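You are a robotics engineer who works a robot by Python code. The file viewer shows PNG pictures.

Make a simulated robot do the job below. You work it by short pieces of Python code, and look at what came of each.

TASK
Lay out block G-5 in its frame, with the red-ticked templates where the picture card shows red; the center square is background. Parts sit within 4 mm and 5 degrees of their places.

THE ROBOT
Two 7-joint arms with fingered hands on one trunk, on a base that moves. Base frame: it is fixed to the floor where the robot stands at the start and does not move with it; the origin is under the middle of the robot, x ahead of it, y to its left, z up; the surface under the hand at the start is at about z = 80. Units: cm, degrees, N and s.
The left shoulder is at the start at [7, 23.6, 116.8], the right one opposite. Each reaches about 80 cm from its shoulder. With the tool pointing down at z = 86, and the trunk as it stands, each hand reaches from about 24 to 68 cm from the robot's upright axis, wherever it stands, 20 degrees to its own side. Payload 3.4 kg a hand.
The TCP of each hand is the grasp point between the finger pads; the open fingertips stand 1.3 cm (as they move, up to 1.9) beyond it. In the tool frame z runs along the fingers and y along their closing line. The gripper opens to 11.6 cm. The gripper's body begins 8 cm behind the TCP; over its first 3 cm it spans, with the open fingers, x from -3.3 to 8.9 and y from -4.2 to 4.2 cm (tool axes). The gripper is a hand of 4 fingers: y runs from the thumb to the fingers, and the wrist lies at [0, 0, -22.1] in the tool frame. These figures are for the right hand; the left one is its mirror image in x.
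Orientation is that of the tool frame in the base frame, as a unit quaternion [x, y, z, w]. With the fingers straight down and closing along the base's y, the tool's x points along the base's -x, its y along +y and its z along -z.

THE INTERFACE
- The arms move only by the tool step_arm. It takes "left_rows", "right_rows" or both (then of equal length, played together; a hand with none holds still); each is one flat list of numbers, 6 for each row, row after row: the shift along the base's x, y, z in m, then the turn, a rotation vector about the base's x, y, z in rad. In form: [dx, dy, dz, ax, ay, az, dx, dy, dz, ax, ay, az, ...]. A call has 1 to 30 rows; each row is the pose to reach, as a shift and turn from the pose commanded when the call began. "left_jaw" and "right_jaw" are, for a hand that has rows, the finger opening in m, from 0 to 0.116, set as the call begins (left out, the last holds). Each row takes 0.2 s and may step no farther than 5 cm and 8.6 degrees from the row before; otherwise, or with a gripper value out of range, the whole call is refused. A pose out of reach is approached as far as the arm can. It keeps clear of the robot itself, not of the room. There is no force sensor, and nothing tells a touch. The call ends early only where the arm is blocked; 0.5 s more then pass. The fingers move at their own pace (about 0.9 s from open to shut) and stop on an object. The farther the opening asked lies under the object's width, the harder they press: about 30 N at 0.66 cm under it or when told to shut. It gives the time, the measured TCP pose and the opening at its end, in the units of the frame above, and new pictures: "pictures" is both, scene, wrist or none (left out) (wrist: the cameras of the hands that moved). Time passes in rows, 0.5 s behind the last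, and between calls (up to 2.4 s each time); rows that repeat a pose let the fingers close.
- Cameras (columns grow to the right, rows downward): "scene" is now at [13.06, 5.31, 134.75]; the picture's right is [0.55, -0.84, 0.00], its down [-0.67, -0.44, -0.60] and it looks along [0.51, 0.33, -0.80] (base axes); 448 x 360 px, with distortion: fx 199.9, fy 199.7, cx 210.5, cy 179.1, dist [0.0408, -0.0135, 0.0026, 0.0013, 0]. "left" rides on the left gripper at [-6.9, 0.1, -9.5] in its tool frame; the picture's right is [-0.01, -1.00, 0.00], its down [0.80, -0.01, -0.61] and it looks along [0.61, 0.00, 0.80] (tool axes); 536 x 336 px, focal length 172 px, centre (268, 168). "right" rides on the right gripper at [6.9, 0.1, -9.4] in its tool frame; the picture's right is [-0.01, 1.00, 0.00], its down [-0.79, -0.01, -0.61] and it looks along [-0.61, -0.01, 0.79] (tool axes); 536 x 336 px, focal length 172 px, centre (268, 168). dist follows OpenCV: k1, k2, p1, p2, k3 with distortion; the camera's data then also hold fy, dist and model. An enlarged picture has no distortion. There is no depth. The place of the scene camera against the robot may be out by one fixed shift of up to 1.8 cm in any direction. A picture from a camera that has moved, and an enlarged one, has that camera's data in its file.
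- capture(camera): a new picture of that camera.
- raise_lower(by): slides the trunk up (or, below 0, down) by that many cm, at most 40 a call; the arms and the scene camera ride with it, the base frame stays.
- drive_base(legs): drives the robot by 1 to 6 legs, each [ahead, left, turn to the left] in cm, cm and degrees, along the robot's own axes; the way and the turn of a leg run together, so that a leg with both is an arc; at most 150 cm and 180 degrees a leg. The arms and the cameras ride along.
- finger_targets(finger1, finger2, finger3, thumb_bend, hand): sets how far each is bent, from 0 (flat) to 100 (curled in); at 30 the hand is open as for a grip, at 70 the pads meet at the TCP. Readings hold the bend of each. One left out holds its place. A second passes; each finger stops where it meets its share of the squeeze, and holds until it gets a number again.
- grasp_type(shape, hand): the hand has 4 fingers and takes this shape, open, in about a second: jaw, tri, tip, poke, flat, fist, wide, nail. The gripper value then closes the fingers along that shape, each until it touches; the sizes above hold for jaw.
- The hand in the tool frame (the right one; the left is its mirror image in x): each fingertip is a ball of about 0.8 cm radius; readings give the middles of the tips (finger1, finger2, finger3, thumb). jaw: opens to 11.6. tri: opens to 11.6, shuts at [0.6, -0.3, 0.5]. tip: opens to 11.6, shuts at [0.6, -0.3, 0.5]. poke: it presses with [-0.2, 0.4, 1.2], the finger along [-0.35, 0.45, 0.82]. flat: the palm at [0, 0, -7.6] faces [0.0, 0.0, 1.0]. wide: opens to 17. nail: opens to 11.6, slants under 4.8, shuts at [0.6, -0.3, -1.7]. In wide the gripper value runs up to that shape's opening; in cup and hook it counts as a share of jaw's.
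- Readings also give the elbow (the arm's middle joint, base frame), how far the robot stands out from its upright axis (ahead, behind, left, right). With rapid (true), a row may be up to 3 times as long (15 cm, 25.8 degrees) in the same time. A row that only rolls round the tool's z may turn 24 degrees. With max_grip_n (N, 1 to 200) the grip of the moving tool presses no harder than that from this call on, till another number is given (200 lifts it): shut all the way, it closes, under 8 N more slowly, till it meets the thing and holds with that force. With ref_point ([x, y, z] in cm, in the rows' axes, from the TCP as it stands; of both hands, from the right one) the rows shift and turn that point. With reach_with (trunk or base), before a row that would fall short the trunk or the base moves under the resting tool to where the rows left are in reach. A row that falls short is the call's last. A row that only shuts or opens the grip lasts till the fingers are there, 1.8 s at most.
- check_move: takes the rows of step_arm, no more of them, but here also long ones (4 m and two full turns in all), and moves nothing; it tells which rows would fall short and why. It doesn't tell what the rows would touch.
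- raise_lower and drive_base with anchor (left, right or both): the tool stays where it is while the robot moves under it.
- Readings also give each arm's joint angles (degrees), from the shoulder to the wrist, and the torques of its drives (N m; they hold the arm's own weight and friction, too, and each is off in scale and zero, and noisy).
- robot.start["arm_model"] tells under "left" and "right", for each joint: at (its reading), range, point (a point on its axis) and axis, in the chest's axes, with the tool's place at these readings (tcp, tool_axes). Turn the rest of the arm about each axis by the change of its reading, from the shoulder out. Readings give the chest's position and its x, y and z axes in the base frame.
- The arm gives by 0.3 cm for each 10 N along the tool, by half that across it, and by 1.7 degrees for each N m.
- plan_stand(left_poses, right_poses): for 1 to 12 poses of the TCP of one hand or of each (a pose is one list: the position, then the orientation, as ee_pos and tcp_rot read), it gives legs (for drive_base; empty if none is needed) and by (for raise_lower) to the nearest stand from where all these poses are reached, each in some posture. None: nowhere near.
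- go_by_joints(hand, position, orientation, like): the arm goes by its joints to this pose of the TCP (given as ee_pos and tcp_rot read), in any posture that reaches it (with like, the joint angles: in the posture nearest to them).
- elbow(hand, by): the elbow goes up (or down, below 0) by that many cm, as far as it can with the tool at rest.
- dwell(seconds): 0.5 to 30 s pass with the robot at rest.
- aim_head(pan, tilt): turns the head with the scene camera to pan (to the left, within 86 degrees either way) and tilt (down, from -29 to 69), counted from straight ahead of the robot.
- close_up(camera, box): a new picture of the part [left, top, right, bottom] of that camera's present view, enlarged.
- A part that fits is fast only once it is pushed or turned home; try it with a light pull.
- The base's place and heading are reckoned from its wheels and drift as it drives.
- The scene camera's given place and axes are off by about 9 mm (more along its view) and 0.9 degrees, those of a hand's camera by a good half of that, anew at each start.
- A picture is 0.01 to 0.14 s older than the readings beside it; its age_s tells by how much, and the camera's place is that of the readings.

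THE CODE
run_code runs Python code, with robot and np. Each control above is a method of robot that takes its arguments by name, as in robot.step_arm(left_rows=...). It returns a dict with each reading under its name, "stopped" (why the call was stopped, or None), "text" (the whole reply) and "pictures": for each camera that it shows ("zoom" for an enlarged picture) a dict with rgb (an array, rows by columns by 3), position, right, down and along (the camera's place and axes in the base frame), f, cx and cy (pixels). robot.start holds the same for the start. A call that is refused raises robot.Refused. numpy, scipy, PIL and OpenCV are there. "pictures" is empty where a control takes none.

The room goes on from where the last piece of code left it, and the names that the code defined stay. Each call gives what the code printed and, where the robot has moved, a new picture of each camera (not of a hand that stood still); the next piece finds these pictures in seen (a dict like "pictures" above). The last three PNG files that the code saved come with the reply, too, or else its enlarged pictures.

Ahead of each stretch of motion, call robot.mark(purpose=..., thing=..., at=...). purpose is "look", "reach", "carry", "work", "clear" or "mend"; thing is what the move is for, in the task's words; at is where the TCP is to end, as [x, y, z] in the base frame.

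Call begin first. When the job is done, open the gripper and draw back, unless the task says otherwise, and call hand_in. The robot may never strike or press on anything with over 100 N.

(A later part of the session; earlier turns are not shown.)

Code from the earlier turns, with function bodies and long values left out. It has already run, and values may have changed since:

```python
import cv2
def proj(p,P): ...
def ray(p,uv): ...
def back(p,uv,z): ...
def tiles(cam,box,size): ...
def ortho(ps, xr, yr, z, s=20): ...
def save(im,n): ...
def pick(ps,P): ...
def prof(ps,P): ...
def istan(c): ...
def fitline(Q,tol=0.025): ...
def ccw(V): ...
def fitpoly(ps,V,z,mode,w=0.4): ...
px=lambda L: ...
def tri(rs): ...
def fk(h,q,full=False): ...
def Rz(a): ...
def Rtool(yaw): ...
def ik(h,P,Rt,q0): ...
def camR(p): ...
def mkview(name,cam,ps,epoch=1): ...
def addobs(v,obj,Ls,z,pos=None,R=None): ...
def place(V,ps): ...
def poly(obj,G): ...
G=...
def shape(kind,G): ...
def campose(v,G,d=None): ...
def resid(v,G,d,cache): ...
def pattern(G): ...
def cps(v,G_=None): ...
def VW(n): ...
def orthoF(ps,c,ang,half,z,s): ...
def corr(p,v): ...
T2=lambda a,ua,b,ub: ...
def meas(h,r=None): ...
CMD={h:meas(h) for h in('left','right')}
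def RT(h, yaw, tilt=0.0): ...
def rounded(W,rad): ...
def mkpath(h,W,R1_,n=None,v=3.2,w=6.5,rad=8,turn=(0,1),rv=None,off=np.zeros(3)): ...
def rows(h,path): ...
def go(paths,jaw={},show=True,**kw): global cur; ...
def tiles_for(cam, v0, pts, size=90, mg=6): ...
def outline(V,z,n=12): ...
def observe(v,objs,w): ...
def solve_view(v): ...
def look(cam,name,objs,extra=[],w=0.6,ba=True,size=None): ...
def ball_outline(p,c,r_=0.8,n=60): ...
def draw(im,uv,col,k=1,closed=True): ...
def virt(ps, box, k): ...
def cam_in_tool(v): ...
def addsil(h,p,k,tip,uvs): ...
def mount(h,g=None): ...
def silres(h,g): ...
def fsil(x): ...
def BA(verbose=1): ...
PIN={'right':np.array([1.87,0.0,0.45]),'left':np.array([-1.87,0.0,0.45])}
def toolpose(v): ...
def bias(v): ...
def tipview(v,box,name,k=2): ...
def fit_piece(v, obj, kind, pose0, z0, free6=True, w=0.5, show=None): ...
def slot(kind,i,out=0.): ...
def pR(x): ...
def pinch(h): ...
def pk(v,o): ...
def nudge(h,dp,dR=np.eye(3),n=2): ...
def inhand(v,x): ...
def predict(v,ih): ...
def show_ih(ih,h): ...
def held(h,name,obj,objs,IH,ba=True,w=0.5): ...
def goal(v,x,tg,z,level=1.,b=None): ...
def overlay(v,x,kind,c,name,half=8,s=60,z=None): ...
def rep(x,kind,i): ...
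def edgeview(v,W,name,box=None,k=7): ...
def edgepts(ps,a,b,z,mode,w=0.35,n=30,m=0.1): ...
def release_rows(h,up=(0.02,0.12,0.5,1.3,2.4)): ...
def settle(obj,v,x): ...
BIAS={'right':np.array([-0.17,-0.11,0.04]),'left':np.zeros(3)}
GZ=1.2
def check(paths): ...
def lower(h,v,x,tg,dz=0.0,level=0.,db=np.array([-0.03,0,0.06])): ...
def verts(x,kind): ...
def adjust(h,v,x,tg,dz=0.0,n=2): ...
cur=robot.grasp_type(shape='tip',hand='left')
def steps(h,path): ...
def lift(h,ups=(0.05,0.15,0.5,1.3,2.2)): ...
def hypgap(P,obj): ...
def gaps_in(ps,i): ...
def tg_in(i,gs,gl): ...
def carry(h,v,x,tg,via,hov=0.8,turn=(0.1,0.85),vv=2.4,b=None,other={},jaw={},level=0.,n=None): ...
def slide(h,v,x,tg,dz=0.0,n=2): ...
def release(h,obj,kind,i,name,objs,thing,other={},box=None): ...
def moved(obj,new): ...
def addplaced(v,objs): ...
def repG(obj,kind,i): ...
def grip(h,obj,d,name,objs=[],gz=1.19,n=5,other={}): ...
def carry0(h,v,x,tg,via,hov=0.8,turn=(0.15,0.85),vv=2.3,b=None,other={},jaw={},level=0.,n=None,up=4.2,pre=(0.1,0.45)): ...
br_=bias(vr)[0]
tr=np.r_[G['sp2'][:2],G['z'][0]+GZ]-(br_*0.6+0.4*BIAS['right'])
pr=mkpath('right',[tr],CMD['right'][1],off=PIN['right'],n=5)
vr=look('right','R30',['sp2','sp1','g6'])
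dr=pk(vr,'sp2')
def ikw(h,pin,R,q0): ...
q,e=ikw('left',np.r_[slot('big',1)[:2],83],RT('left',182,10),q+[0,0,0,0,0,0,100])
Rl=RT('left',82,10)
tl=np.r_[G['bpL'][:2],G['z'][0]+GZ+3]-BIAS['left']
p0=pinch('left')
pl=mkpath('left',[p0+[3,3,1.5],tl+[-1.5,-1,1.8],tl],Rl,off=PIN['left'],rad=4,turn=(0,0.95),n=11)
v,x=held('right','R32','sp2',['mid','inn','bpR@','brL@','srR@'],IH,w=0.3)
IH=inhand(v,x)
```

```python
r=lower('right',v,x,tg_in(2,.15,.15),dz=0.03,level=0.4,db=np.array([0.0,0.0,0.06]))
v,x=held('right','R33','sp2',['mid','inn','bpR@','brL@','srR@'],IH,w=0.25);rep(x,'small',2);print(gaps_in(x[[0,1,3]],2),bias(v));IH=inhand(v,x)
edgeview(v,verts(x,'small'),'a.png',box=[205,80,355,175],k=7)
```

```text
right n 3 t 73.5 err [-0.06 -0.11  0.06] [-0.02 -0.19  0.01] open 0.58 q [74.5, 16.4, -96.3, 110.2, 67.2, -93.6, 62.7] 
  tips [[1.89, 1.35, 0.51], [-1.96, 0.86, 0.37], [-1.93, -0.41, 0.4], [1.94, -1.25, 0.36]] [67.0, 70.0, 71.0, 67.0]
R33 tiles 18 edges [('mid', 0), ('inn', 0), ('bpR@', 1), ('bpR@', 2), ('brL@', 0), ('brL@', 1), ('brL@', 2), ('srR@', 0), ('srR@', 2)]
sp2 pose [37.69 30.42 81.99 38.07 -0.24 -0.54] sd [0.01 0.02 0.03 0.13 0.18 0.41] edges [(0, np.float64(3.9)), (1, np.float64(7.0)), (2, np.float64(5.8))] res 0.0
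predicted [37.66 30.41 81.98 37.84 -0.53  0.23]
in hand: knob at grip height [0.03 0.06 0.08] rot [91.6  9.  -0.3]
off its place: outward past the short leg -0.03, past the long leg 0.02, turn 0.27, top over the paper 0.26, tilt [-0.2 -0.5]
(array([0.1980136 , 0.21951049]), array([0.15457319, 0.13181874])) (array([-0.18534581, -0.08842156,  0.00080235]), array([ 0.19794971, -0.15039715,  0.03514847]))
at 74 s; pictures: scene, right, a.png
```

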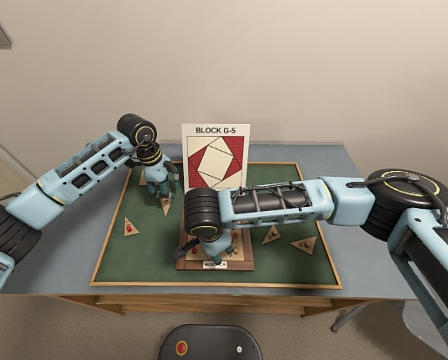

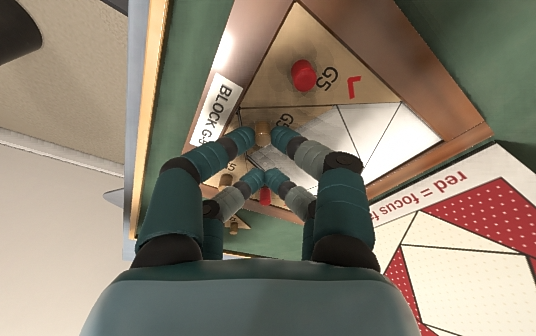

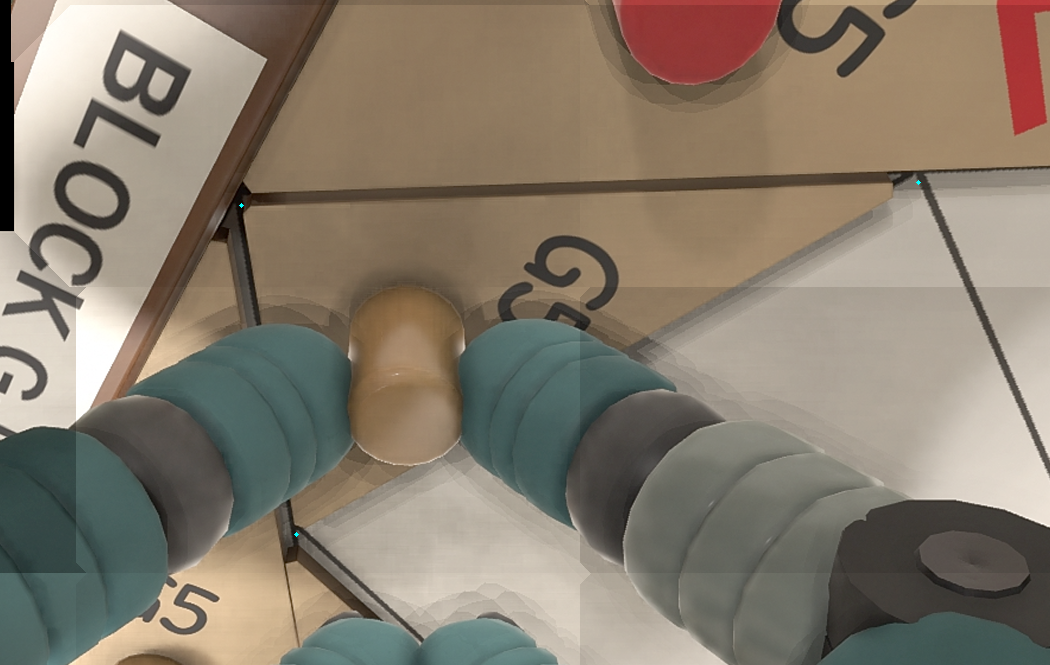

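```python
r=slide('right',v,x,tg_in(2,0.01,0.0),dz=0.03)
v,x=held('right','R34','sp2',['mid','inn','brL@'],IH,w=0.2);rep(x,'small',2);print(gaps_in(x[[0,1,3]],2),bias(v))
edgeview(v,verts(x,'small'),'a.png',box=[205,80,355,175],k=7)
```

```text
step [-0.24 -0.    0.03]
right n 2 t 74.3 err [-0.09 -0.13  0.02] [ 0.1  -0.03 -0.29] open 0.58 q [74.4, 16.3, -96.2, 110.5, 67.3, -93.9, 63.5] 
  tips [[1.89, 1.35, 0.51], [-1.96, 0.86, 0.37], [-1.93, -0.41, 0.4], [1.94, -1.25, 0.36]] [67.0, 70.0, 71.0, 67.0]
R34 tiles 15 edges [('mid', 0), ('inn', 0), ('brL@', 0), ('brL@', 1), ('brL@', 2)]
sp2 pose [37.54 30.42 82.03 37.33 -0.94 -0.7 ] sd [0.01 0.02 0.03 0.13 0.18 0.42] edges [(0, np.float64(3.9)), (1, np.float64(7.0)), (2, np.float64(5.8))] res 0.1
predicted [37.51 30.45 82.04 37.55 -0.21 -0.49]
in hand: knob at grip height [0.   0.08 0.1 ] rot [91.4  8.3 -0.6]
off its place: outward past the short leg 0.09, past the long leg 0.11, turn -0.47, top over the paper 0.30, tilt [-0.9 -0.7]
(array([0.09994025, 0.06560371]), array([0.04138393, 0.1017192 ])) (array([-0.11979207, -0.05778729,  0.02500909]), array([ 0.2292511 , -0.10110862, -0.22262392]))
at 74 s; pictures: scene, a.png
```

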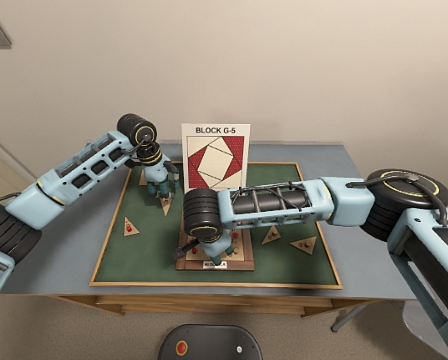

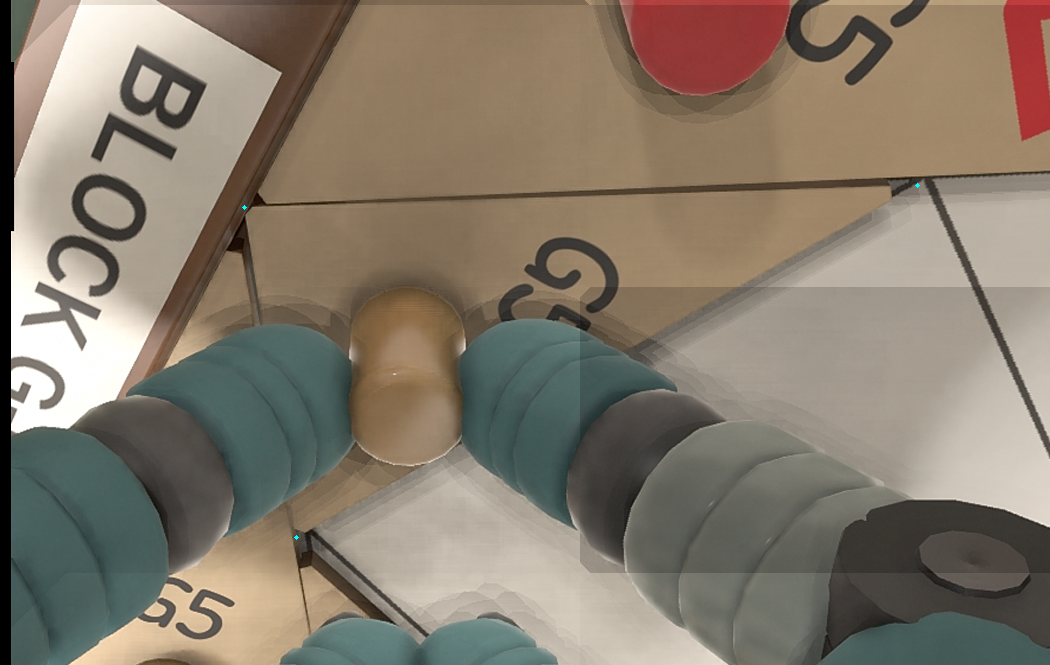

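```python
vl=look('left','L9',['bpL','sq','srL']);BA(0);bl=bias(vl)[0];print(bl)
tl=np.r_[G['bpL'][:2],G['z'][0]+GZ-0.03]-(bl*0.6+0.4*BIAS['left'])
pl=mkpath('left',[tl],CMD['left'][1],off=PIN['left'],n=5)
v,x=release('right','sp2','small',2,'R35',['mid','inn','brL@','bpR@','srR@'],'plain small template G5, now in the near inner triangle; left hand down to its knob',other={'left':pl},box=[205,70,355,175])
G['sp2@']=x[[0,1,3]].copy();addplaced(v,['sp2@']);repG('sp2@','small',2);repG('brL@','big',2)
vl=look('left','L10',['bpL','sq','srL']);BA(0);dl=pk(vl,'bpL');tipview(vl,[206,85,336,167],'b.png');
```

```text
L9 tiles 16 edges [('bpL', 0), ('bpL', 1), ('bpL', 2), ('sq', 1), ('sq', 2), ('srL', 0), ('srL', 1)]
[-0.19959325  0.04135956 -0.1306794 ]
right n 5 t 75.8 err [-0.11 -0.06  0.04] [ 0.1  -0.03 -0.29] open 2.33 q [76.1, 16.4, -93.6, 112.0, 70.0, -96.5, 63.9] 
  tips [[1.92, 1.96, 0.4], [-1.88, 2.01, 0.44], [-1.83, -1.97, 0.51], [1.93, -2.02, 0.44]] [62.0, 62.0, 62.0, 62.0]
left n 5 t 75.8 err [-0.25 -0.01 -0.  ] [ 0.01  0.19 -0.08] open 2.43 q [53.6, 30.5, -57.8, 82.0, -113.6, 90.8, 29.6] 
  tips [[-1.85, 2.1, 0.45], [1.88, 1.9, 0.32], [1.84, -2.0, 0.47], [-1.95, -1.9, 0.47]] [61.0, 62.0, 62.0, 62.0]
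R35 tiles 15 edges [('mid', 0), ('inn', 0), ('inn', 3), ('brL@', 0), ('brL@', 1), ('brL@', 2), ('bpR@', 0), ('bpR@', 1), ('bpR@', 2), ('srR@', 0), ('srR@', 1), ('srR@', 2)]
sp2 pose [37.55 30.4  81.97 36.95 -0.43 -0.37] sd [0.01 0.02 0.04 0.15 0.25 0.54] edges [(0, np.float64(3.9)), (1, np.float64(7.0)), (2, np.float64(5.8))] res 0.0
off its place: outward past the short leg 0.10, past the long leg 0.09, turn -0.85, top over the paper 0.24, tilt [-0.4 -0.4]
sp2@ off its place: outward past the short leg 0.09, past the long leg 0.12, turn -0.81, top over the paper 0.29, tilt [0. 0.]
brL@ off its place: outward past the short leg 0.09, past the long leg 0.08, turn 0.08, top over the paper 0.29, tilt [0. 0.]
L10 tiles 16 edges [('bpL', 0), ('bpL', 1), ('bpL', 2), ('sq', 1), ('sq', 2), ('srL', 0), ('srL', 1)]
pinch - knob [-0.034  0.048  1.133] bias [-0.23  0.05 -0.12] [0.02 0.11 0.  ]
at 76 s; pictures: scene, right, left, a.png, b.png
```

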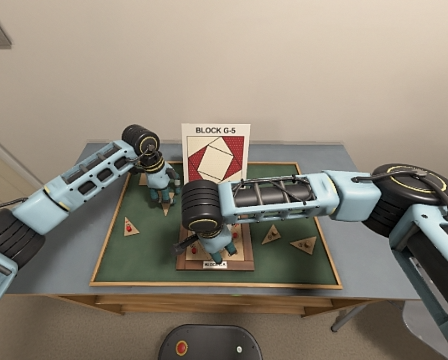

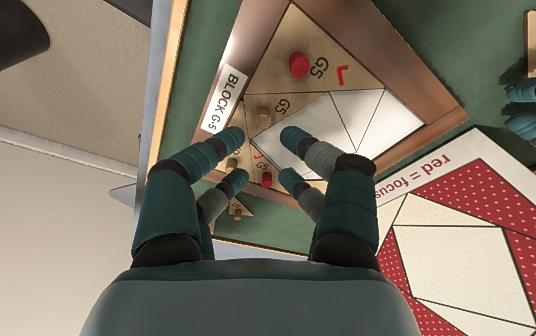

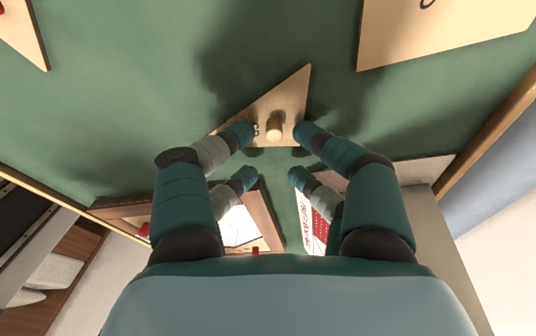

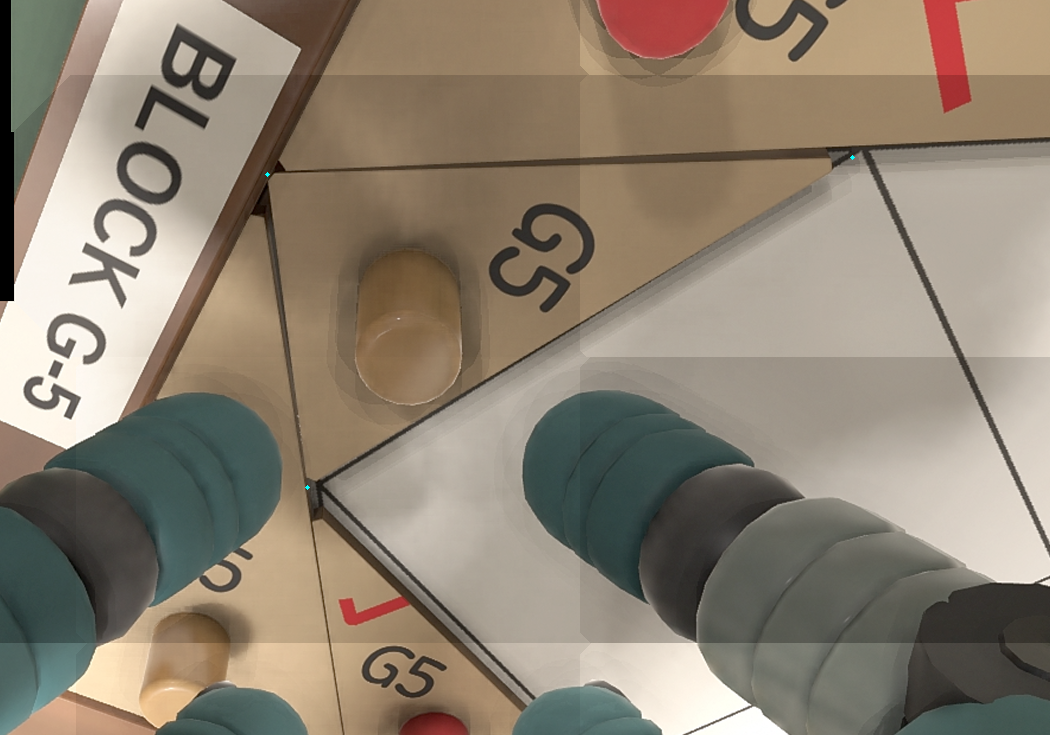

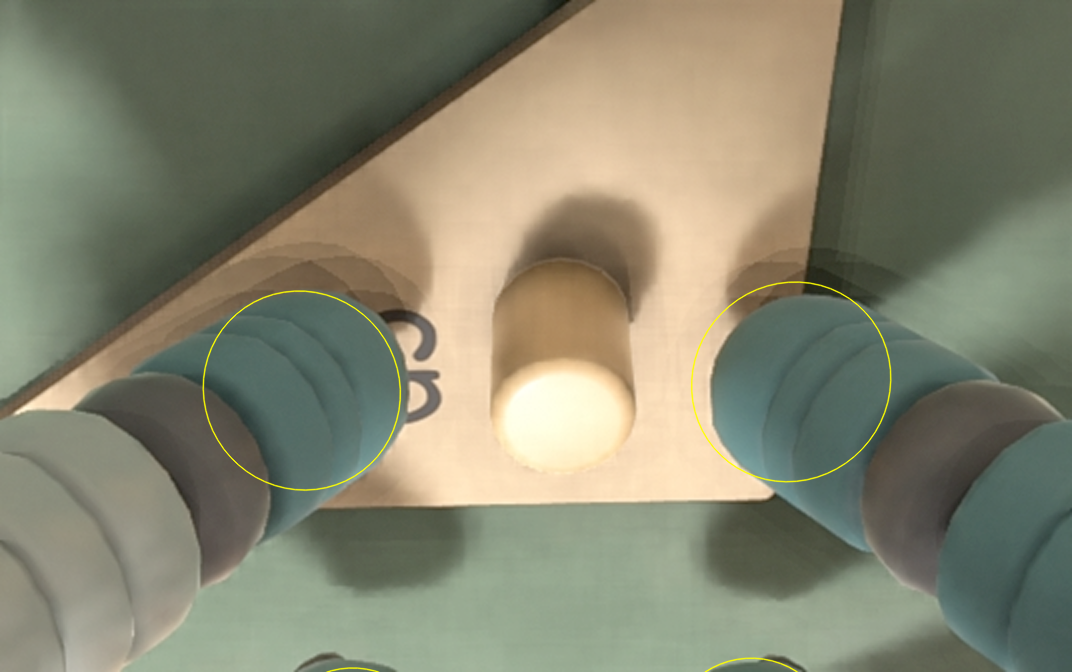

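```python
q,e=ikw('right',np.r_[slot('small',0)[:2],83],RT('right',128,10),[74,18,-91,87,75,-83,-140]);print(np.round(q),e)
Rg=RT('right',25,10);tgt=np.r_[G['sp1'][:2],G['z'][0]+GZ+3]-BIAS['right'];p0=pinch('right')
pr=mkpath('right',[p0+[1,-4,1.5],tgt+[-0.5,1.5,1.8],tgt],Rg,off=PIN['right'],rad=4,turn=(0,0.98),n=12)
print(steps('right',pr));check({'right':pr})
robot.mark(purpose='reach',thing='plain large template G5 (left); right hand over the last plain small one',at=CMD['left'][0].tolist())
v,x,IH=grip('left','bpL',dl,'L11',other={'right':pr},gz=1.17)
```

```text
[  72.   20.  -87.   87.   81.  -81. -148.] 8.999398916827437e-06
(np.float64(2.1600753659641385), np.float64(8.193569523496002))
every row is in reach
left n 12 t 79.4 err [-0.21 -0.   -0.04] [-0.    0.03 -0.06] open 0.62 q [53.5, 30.4, -57.9, 81.8, -113.7, 90.6, 29.5] 
  tips [[-1.9, 1.28, 0.42], [1.88, 0.71, 0.42], [1.87, -0.45, 0.38], [-1.95, -1.15, 0.42]] [67.0, 70.0, 71.0, 67.0]
right n 12 t 79.4 err [-0.14 -0.09  0.07] [-0.04  0.36 -0.29] open 2.34 q [82.2, 56.6, -99.0, 122.5, 70.4, -72.6, -41.7] 
  tips [[1.92, 1.96, 0.4], [-1.88, 2.01, 0.44], [-1.83, -1.97, 0.51], [1.93, -2.02, 0.44]] [62.0, 62.0, 62.0, 62.0]
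L11 tiles 7 edges [('bpL', 0), ('bpL', 1), ('bpL', 2)]
bpL pose [ 54.48  46.43  80.8  175.51  -0.96  -0.51] sd [0.02 0.04 0.1  0.31 1.36 0.45] edges [(0, np.float64(3.6)), (1, np.float64(9.1)), (2, np.float64(2.3))] res 0.3
[ 54.53  46.53 174.17] 80.81722307274006
pinch - knob [-0.029 -0.086  1.077] bias [-0.26 -0.03 -0.21] [-0.01  0.19 -0.01]
in hand: knob at grip height [-0.01  0.03  0.04] rot [93.4 -9.2 -0.8]
at 79 s; pictures: scene, right, left, a.png
```

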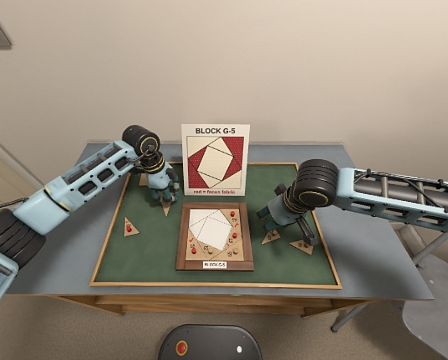

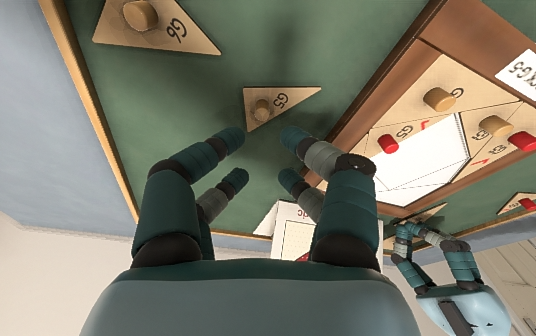

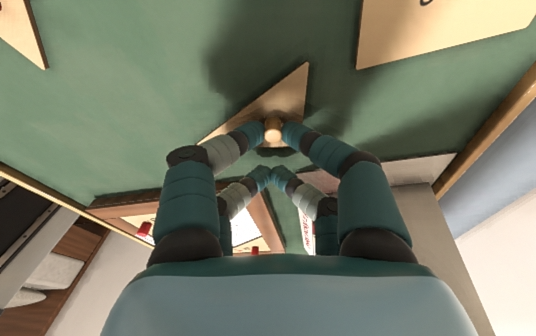

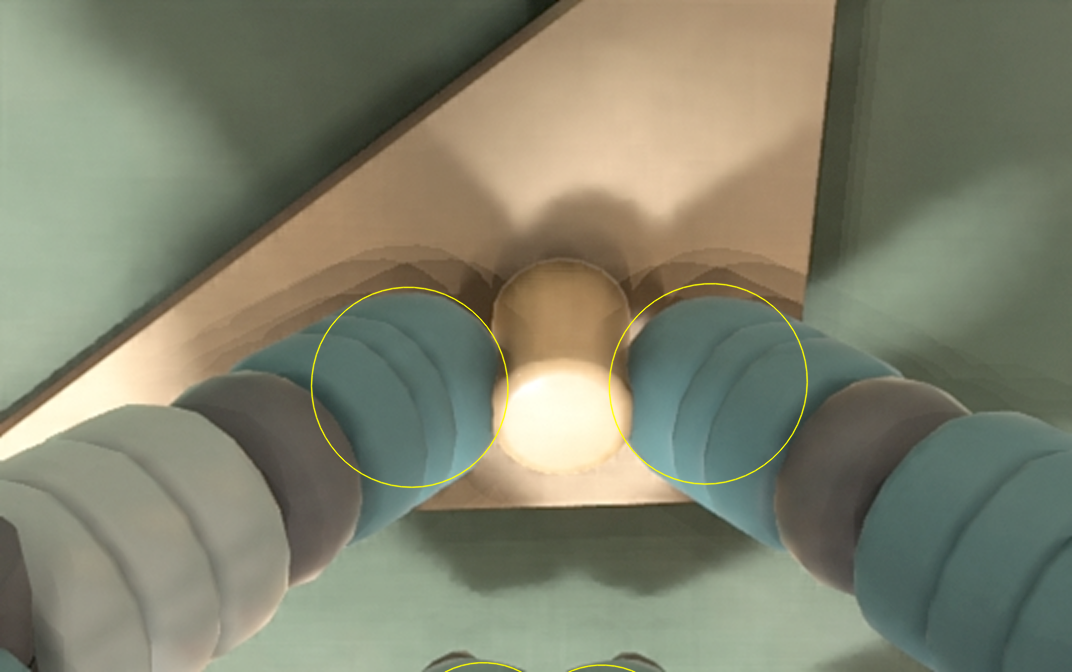

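```python
BIAS['left']=np.array([-0.2,-0.02,-0.07])
ZP=G['z'][1]+0.3;tg=slot('big',1,-0.05);pin,Rn=goal(v,x,tg,ZP+0.8,level=0.,b=BIAS['left'])
P,R=CMD['left'];head=[(P+[0,0,u],R) for u in(0.1,0.5)];CMD['left']=head[-1];p0=pinch('left')
path=head+mkpath('left',[p0+[0,0,4.4],pin+[0,0,3.0],pin],Rn,off=PIN['left'],rad=3,turn=(0.08,0.86),n=19);CMD['left']=(P,R)
print(steps('left',path));check({'left':path})
print([np.round((p+R_@PIN['left'])[2],1) for p,R_ in path])
robot.mark(purpose='carry',thing='plain large template G5 to the far-left corner',at=(path[-1][0]-[0,0,0.8]).tolist())
r=go({'left':path})
v,x=held('left','L12','bpL',['mid','inn','brL@','sp2@','srR@','brR@','srL'],IH,w=0.35);rep(x,'big',1);print(bias(v));IH=inhand(v,x)
edgeview(v,verts(x,'big'),'a.png',k=7)
```

```text
(np.float64(1.1031365256531982), np.float64(8.147882590947754))
every row is in reach
[np.float64(82.2), np.float64(82.6), np.float64(82.9), np.float64(83.4), np.float64(84.1), np.float64(85.0), np.float64(85.9), np.float64(86.6), np.float64(87.0), np.float64(87.0), np.float64(87.0), np.float64(87.0), np.float64(87.0), np.float64(87.0), np.float64(87.0), np.float64(86.7), np.float64(86.2), np.float64(85.5), np.float64(84.8), np.float64(84.3), np.float64(84.0)]
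left n 21 t 84.0 err [-0.2  -0.29  0.19] [ 0.07 -0.01 -0.04] open 0.62 q [45.7, 19.2, -57.1, 99.8, -137.9, 101.1, 146.6] 
  tips [[-1.9, 1.28, 0.42], [1.88, 0.71, 0.42], [1.87, -0.45, 0.38], [-1.95, -1.15, 0.42]] [67.0, 70.0, 71.0, 67.0]
L12 tiles 18 edges [('mid', 0), ('inn', 0), ('inn', 3), ('brL@', 2), ('srR@', 0), ('srR@', 1), ('brR@', 0), ('brR@', 1), ('brR@', 2)]
bpL pose [ 48.24  35.33  82.88 -84.61  -0.94  -0.27] sd [0.04 0.02 0.1  0.27 0.32 1.34] edges [(0, np.float64(3.4)), (1, np.float64(8.7)), (2, np.float64(2.5))] res 0.1
predicted [ 48.25  35.33  82.89 -85.87  -0.93  -0.4 ]
in hand: knob at grip height [-0.02  0.03  0.05] rot [94.6 -9.3 -0.8]
off its place: outward past the short leg -0.22, past the long leg -0.10, turn 1.28, top over the paper 1.16, tilt [-0.9 -0.3]
(array([-0.21622774, -0.19406936,  0.00083144]), array([-0.15579673,  0.07000157,  0.0075584 ]))
at 84 s; pictures: scene, left, a.png
```

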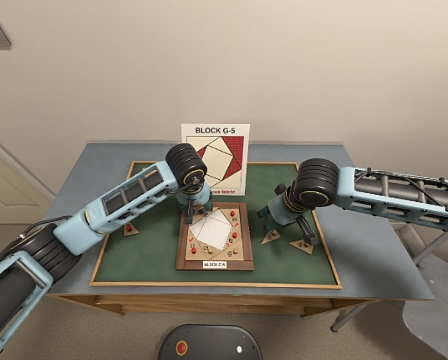

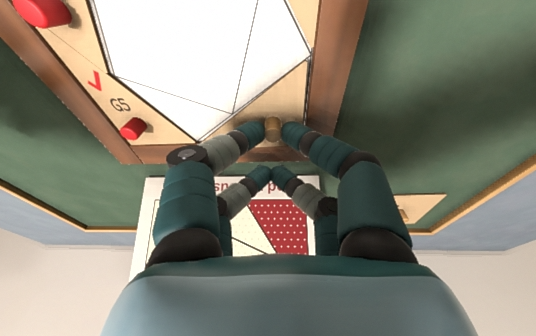

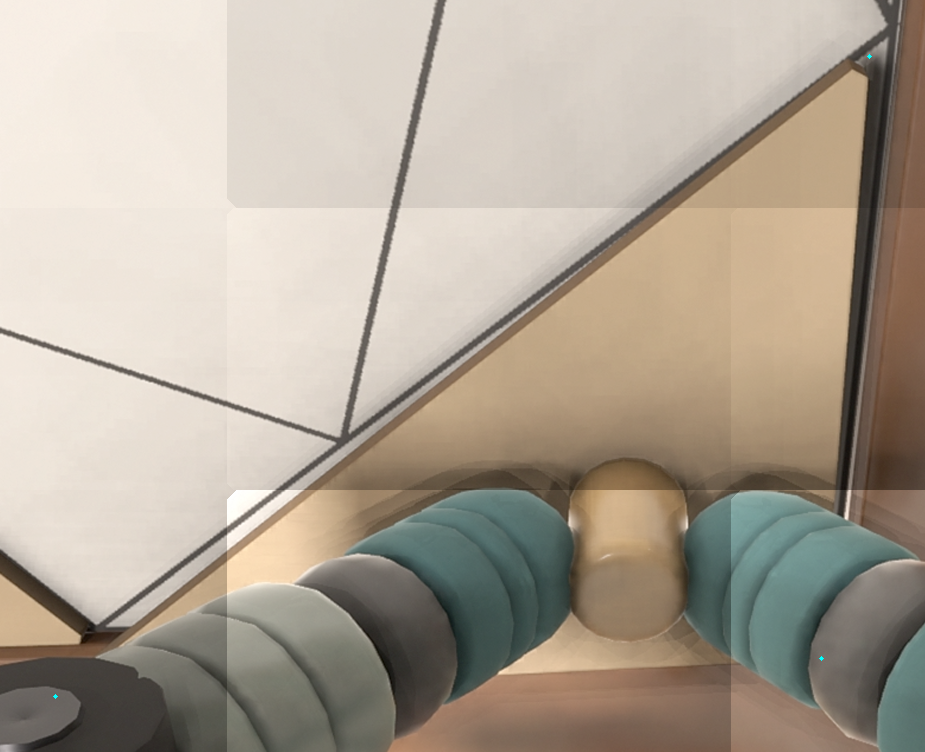

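```python
r=lower('left',v,x,slot('big',1,0.0)+[-0.02,0.03,0],dz=0.03,level=0.3,db=np.array([0,0,0.03]))
v,x=held('left','L13','bpL',['mid','inn','brL@','srR@','brR@'],IH,w=0.25);rep(x,'big',1);print(bias(v));IH=inhand(v,x)
edgeview(v,verts(x,'big'),'a.png',k=7)
```

```text
left n 3 t 84.9 err [-0.23 -0.1   0.06] [-0.36  0.03  0.19] open 0.61 q [45.1, 19.8, -57.6, 99.2, -138.1, 99.6, 145.2] 
  tips [[-1.9, 1.28, 0.42], [1.88, 0.71, 0.42], [1.87, -0.45, 0.38], [-1.95, -1.15, 0.42]] [67.0, 70.0, 71.0, 67.0]
L13 tiles 18 edges [('mid', 0), ('inn', 0), ('inn', 3), ('brL@', 2), ('srR@', 0), ('srR@', 1), ('brR@', 0), ('brR@', 1), ('brR@', 2)]
bpL pose [ 48.32  35.6   81.98 -85.76  -1.14  -0.86] sd [0.04 0.02 0.1  0.29 0.35 1.43] edges [(0, np.float64(3.2)), (1, np.float64(8.7)), (2, np.float64(2.5))] res 0.4
predicted [ 48.31  35.59  81.99 -85.63  -0.89  -0.19]
in hand: knob at grip height [-0.02  0.02  0.06] rot [94.5 -8.6 -0.6]
off its place: outward past the short leg 0.04, past the long leg -0.01, turn 0.14, top over the paper 0.26, tilt [-1.1 -0.9]
(array([-0.21409656, -0.18833738, -0.03101902]), array([-0.38687014,  0.07240569,  0.26609896]))
at 85 s; pictures: scene, left, a.png
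```

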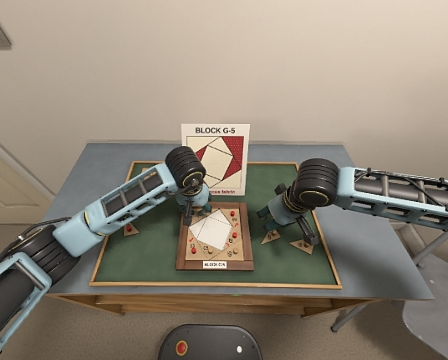

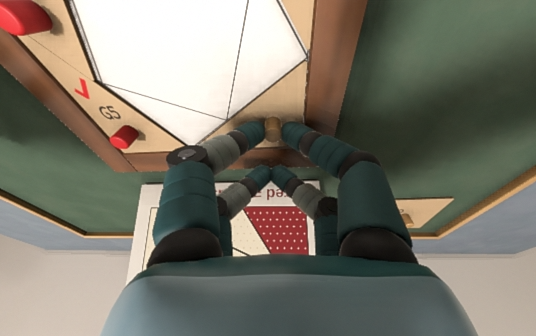

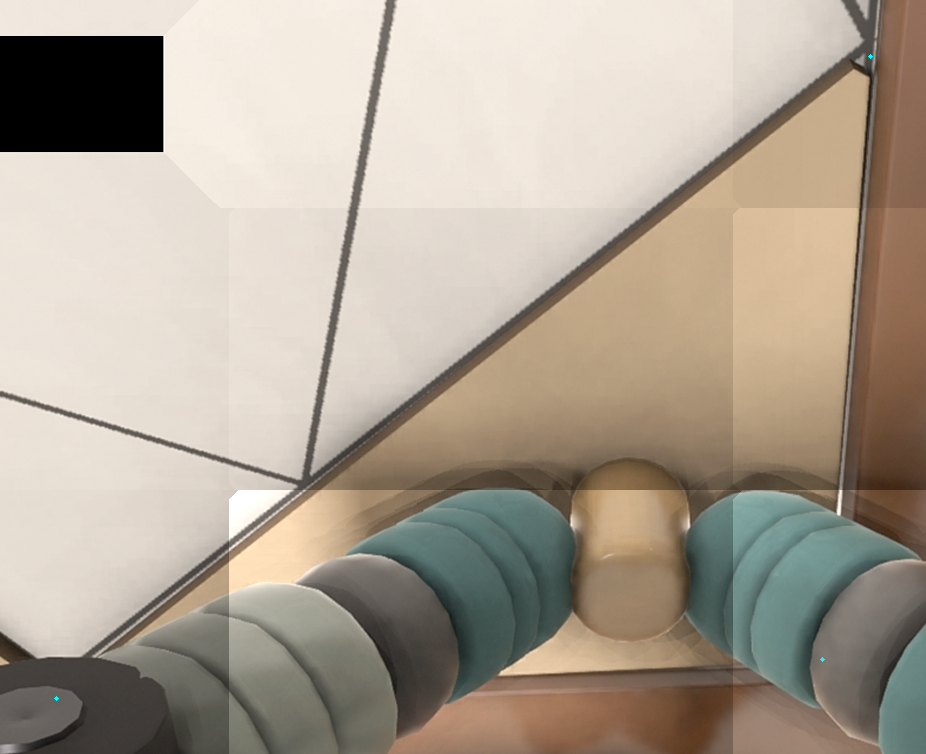

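```python
r=slide('left',v,x,slot('big',1,0.08)+[0.01,0.0,0],dz=0.02,n=1)
v,x=held('left','L14','bpL',['mid','inn','brL@','srR@','brR@'],IH,w=0.2);rep(x,'big',1);print(bias(v))
edgeview(v,verts(x,'big'),'c.png',k=7)
e=(x[:2]-slot('big',1)[:2])
if abs(x[2]-G['z'][1]-0.3)<0.12 and np.abs(e).max()<0.2:
    vr=look('right','R36',['sp1','g6','bpR@','srR@']);BA(0);br_=bias(vr)[0];print(br_)
    tr=np.r_[G['sp1'][:2],G['z'][0]+GZ]-(br_*0.7+0.3*BIAS['right'])-[0,0,0.02]
    pr=mkpath('right',[tr],CMD['right'][1],off=PIN['right'],n=5)
    v,x=release('left','bpL','big',1,'L15',['mid','inn','brL@','brR@','srR@','sp2@'],'plain large template G5, now in the far-left corner; right hand down to its knob',other={'right':pr})
    G['bpL@']=x[[0,1,3]].copy();addplaced(v,['bpL@']);repG('bpL@','big',1)
    vr=look('right','R37',['sp1','g6']);BA(0);dr=pk(vr,'sp1');tipview(vr,[200,85,330,167],'b.png');
```

```text
step [0.1  0.05 0.02]
left n 1 t 85.4 err [-0.27 -0.13  0.07] [-0.2   0.02 -0.24] open 0.61 q [45.3, 19.8, -57.6, 99.0, -137.9, 99.5, 144.6] 
  tips [[-1.9, 1.28, 0.42], [1.88, 0.71, 0.42], [1.87, -0.45, 0.38], [-1.95, -1.15, 0.42]] [67.0, 70.0, 71.0, 67.0]
L14 tiles 18 edges [('mid', 0), ('inn', 0), ('inn', 3), ('srR@', 0), ('srR@', 1), ('brR@', 0), ('brR@', 1), ('brR@', 2)]
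bpL pose [ 48.38  35.63  82.04 -85.98  -0.87   0.08] sd [0.04 0.02 0.1  0.27 0.33 1.32] edges [(0, np.float64(3.4)), (1, np.float64(8.6)), (2, np.float64(2.3))] res 0.1
predicted [ 48.4   35.63  82.   -86.27  -1.19  -0.84]
in hand: knob at grip height [-0.02  0.03  0.03] rot [94.8 -9.5 -0.9]
off its place: outward past the short leg 0.07, past the long leg 0.06, turn -0.08, top over the paper 0.31, tilt [-0.9  0.1]
(array([-0.22362319, -0.20030483, -0.02937857]), array([-0.43158248,  0.09645228, -0.10724219]))
R36 tiles 20 edges [('sp1', 0), ('sp1', 1), ('sp1', 2), ('g6', 0), ('g6', 1), ('g6', 2), ('bpR@', 0), ('bpR@', 1), ('bpR@', 2), ('srR@', 0), ('srR@', 1), ('srR@', 2)]
[-0.14407986 -0.16743683  0.10327276]
left n 5 t 87.0 err [-0.26 -0.28 -0.04] [-0.32  0.02 -0.25] open 2.47 q [47.1, 19.4, -56.3, 100.4, -136.2, 102.6, 145.2] 
  tips [[-1.83, 1.98, 0.5], [1.86, 2.01, 0.52], [1.9, -2.01, 0.53], [-1.89, -2.05, 0.42]] [62.0, 62.0, 62.0, 61.0]
right n 5 t 87.0 err [-0.15 -0.17  0.16] [-0.04  0.36 -0.29] open 2.34 q [80.0, 55.3, -102.1, 120.4, 66.8, -68.9, -41.0] 
  tips [[1.92, 1.96, 0.4], [-1.88, 2.01, 0.44], [-1.83, -1.97, 0.51], [1.93, -2.02, 0.44]] [62.0, 62.0, 62.0, 62.0]
L15 tiles 18 edges [('mid', 0), ('inn', 0), ('inn', 3), ('brR@', 0), ('brR@', 1), ('brR@', 2), ('srR@', 0), ('srR@', 1)]
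bpL pose [ 48.33  35.59  82.22 -85.16   0.7    2.88] sd [0.02 0.01 0.07 0.16 0.18 0.89] edges [(0, np.float64(4.9)), (1, np.float64(9.6)), (2, np.float64(7.8))] res 0.6
off its place: outward past the short leg 0.03, past the long leg 0.00, turn 0.74, top over the paper 0.50, tilt [0.7 2.9]
bpL@ off its place: outward past the short leg 0.06, past the long leg 0.07, turn 0.12, top over the paper 0.29, tilt [0. 0.]
R37 tiles 11 edges [('sp1', 0), ('sp1', 1), ('sp1', 2), ('g6', 0), ('g6', 1), ('g6', 2)]
pinch - knob [-0.008  0.004  1.175] bias [-0.17 -0.17  0.07] [-0.02  0.51 -0.32]
at 87 s; pictures: scene, right, left, c.png, a.png, b.png
```

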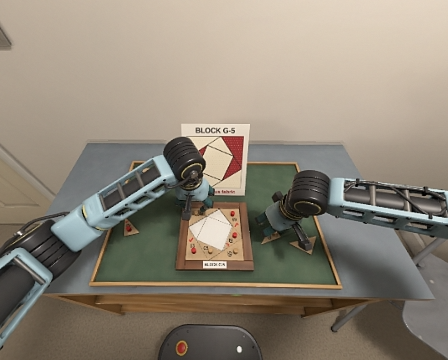

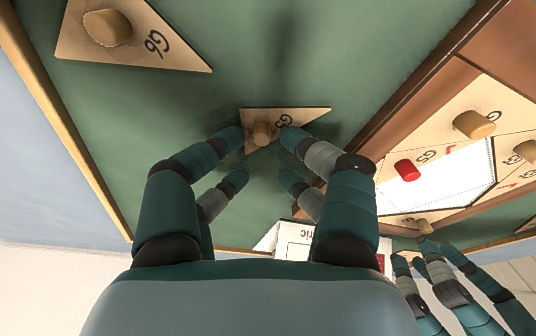

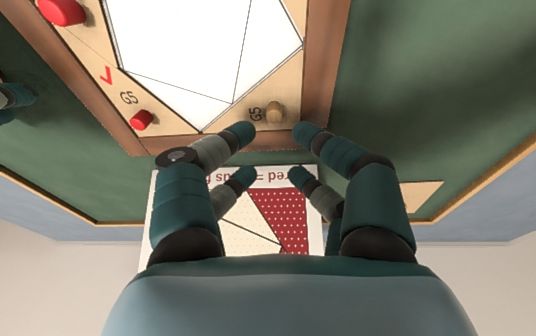

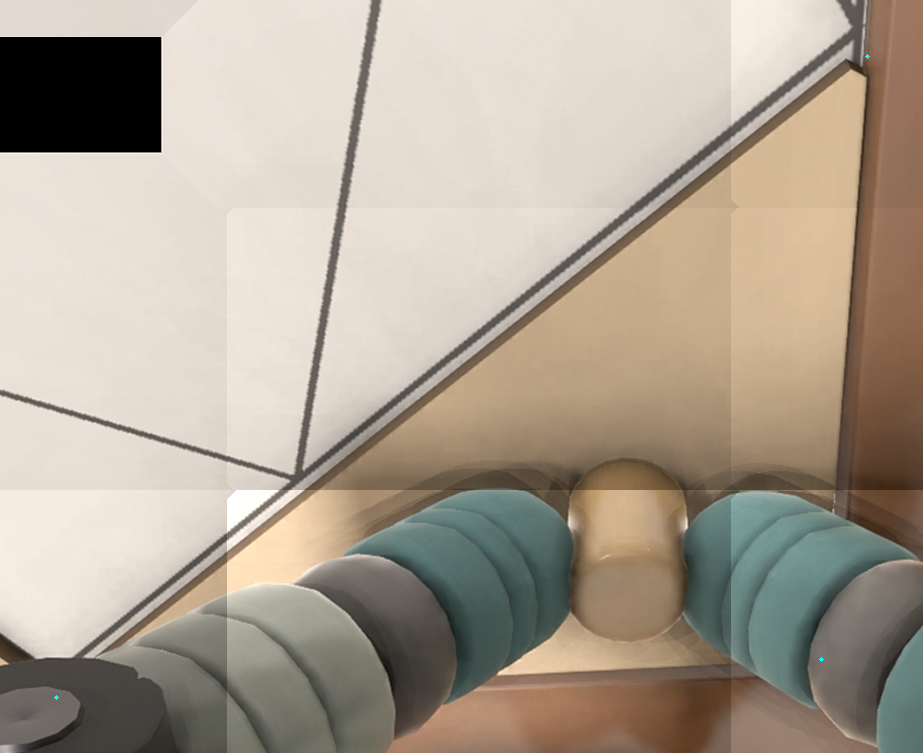

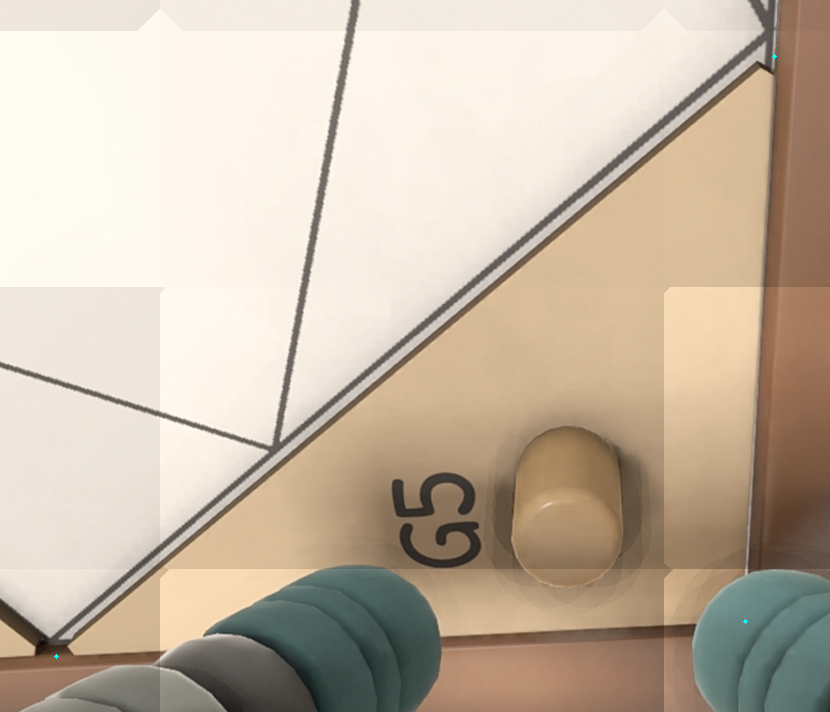

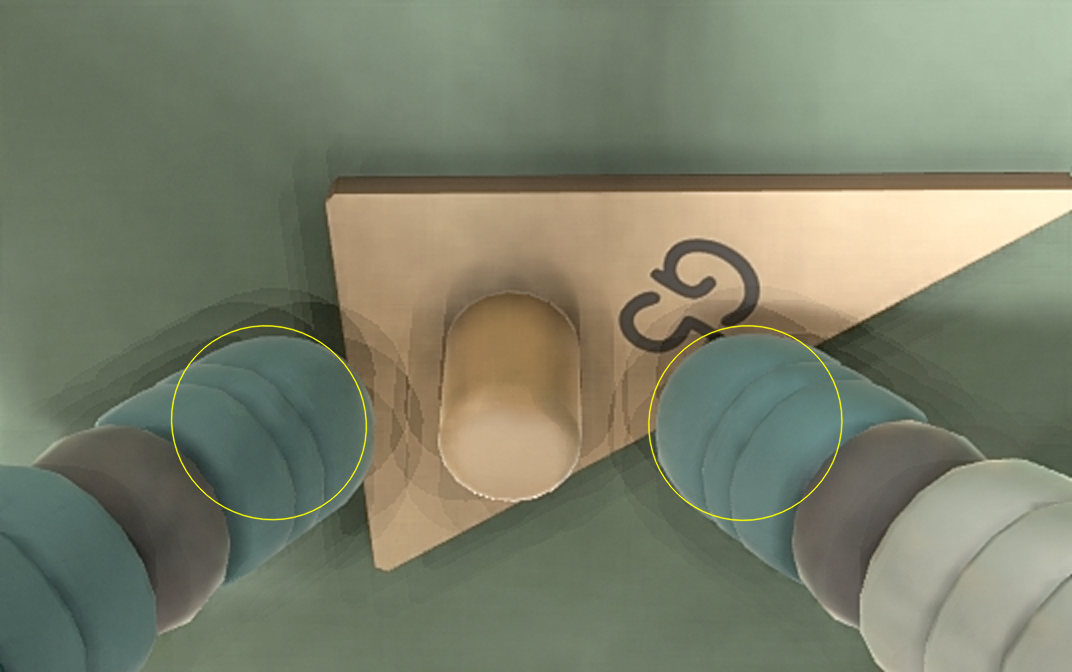

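```python
c={};rs=resid(v,G,v['d'],c);print([(o,i,np.round(rs[2*k:2*k+2],1).tolist()) for k,(o,i,_) in enumerate(v['obs'])])
def drawmodel(q,objs,im=None,col=(0,255,255)):
    im=(255*(q['rgb']/255.)**0.75).astype(np.uint8) if im is None else im
    for o in objs:
        V,z=poly(o,G)
        for u in proj(q,np.c_[V,np.full(len(V),z)]): cv2.circle(im,(int(u[0]),int(u[1])),2,col,-1)
    return im
z=corr(robot.close_up(camera='right',box=[380,190,470,246])['pictures']['zoom'],vr);z2=dict(z);z2.update(rgb=cv2.resize(z['rgb'],None,fx=2,fy=2,interpolation=cv2.INTER_CUBIC),f=z['f']*2,cx=z['cx']*2,cy=z['cy']*2)
save(drawmodel(z2,['bpL@','brR@','brL@']),'a.png')
z=corr(robot.close_up(camera='left',box=[235,25,325,135])['pictures']['zoom'],v);z2=dict(z);z2.update(rgb=cv2.resize(z['rgb'],None,fx=2,fy=2,interpolation=cv2.INTER_CUBIC),f=z['f']*2,cx=z['cx']*2,cy=z['cy']*2)
save(drawmodel(z2,['bpL@','brR@','brL@']),'b.png')
```

```text
[('mid', 0, [1.0, 0.4]), ('inn', 0, [-0.4, -0.3]), ('inn', 3, [-0.0, -0.2]), ('brR@', 0, [-0.2, 0.0]), ('brR@', 1, [0.4, -0.4]), ('brR@', 2, [-0.4, 1.0]), ('srR@', 0, [0.0, -0.6]), ('srR@', 1, [-0.2, 0.0]), ('bpL@', 0, [1.9, -1.5]), ('bpL@', 1, [-0.3, 0.3]), ('bpL@', 2, [-0.2, 0.1])]
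at 87 s; pictures: a.png, b.png
```

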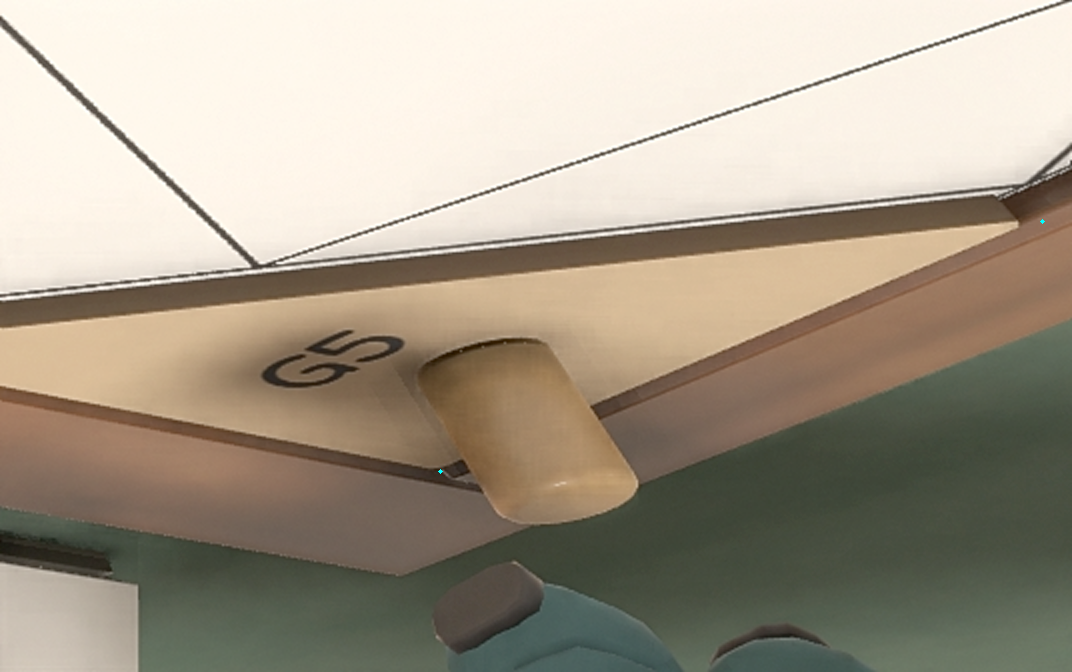

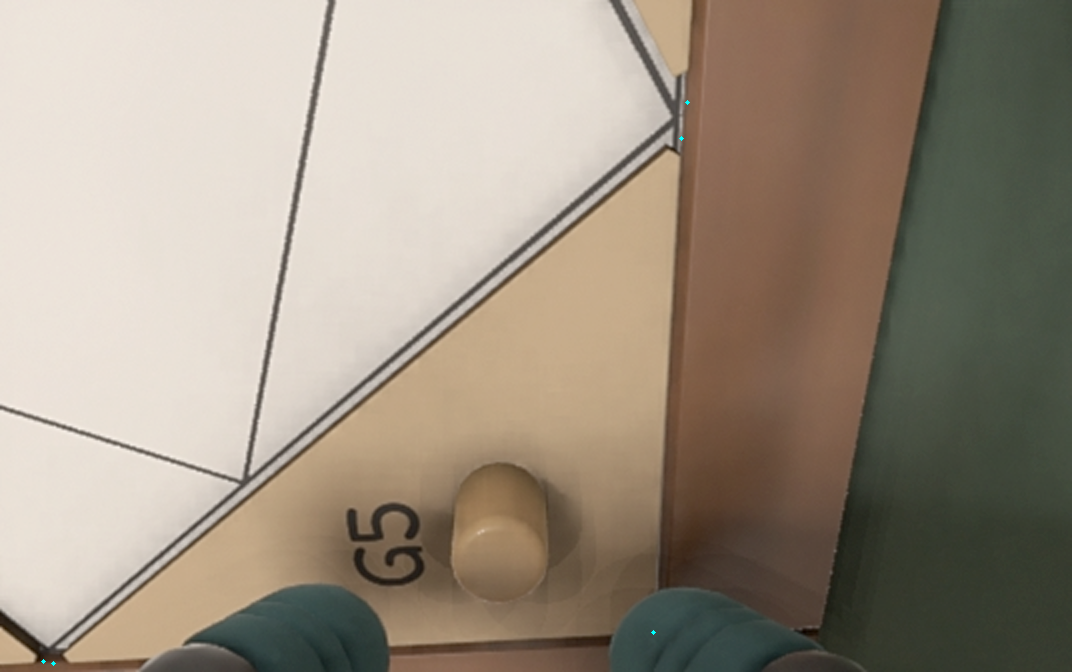

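```python
Rl=RT('left',108,10);tl=np.r_[G['srL'][:2],G['z'][0]+GZ+3]-BIAS['left'];p0=pinch('left')
pl=mkpath('left',[p0+[-1,4,1.5],tl+[0.5,-1.5,1.8],tl],Rl,off=PIN['left'],rad=4,turn=(0,0.98),n=12)
print(steps('left',pl));check({'left':pl})
robot.mark(purpose='reach',thing='plain small template G5 (right); left hand over the red-ticked small one',at=CMD['right'][0].tolist())
v,x,IH=grip('right','sp1',dr,'R38',other={'left':pl},gz=1.18)
```

```text
(np.float64(2.3074687850816904), np.float64(7.405560470898513))
every row is in reach
right n 12 t 89.8 err [-0.06 -0.13  0.15] [-0.04  0.36 -0.29] open 0.34 q [80.0, 55.3, -102.1, 120.3, 66.9, -68.9, -41.1] 
  tips [[1.98, 1.32, 0.48], [-1.89, 0.79, 0.4], [-1.86, -0.5, 0.43], [1.85, -0.87, 0.44]] [66.0, 70.0, 71.0, 68.0]
left n 12 t 89.8 err [-0.09 -0.02 -0.14] [0.12 0.14 0.21] open 2.45 q [37.6, 61.6, -47.8, 118.8, -107.8, 86.5, 61.8] 
  tips [[-1.83, 1.98, 0.5], [1.86, 2.01, 0.52], [1.9, -2.01, 0.53], [-1.89, -2.05, 0.42]] [62.0, 62.0, 62.0, 61.0]
R38 tiles 4 edges [('sp1', 0), ('sp1', 1), ('sp1', 2)]
sp1 pose [ 44.68  12.91  80.85 115.31  -0.66   0.33] sd [0.02 0.01 0.03 0.13 0.37 0.21] edges [(0, np.float64(3.9)), (1, np.float64(7.0)), (2, np.float64(5.8))] res 0.0
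[ 44.66  12.63 114.53] 80.8211852863508
pinch - knob [0.129 0.106 1.204] bias [-0.04 -0.06  0.09] [ 0.04  0.55 -0.29]
in hand: knob at grip height [0.03 0.21 0.13] rot [90.7 10.1 -0.7]
at 90 s; pictures: scene, right, left, a.png
```

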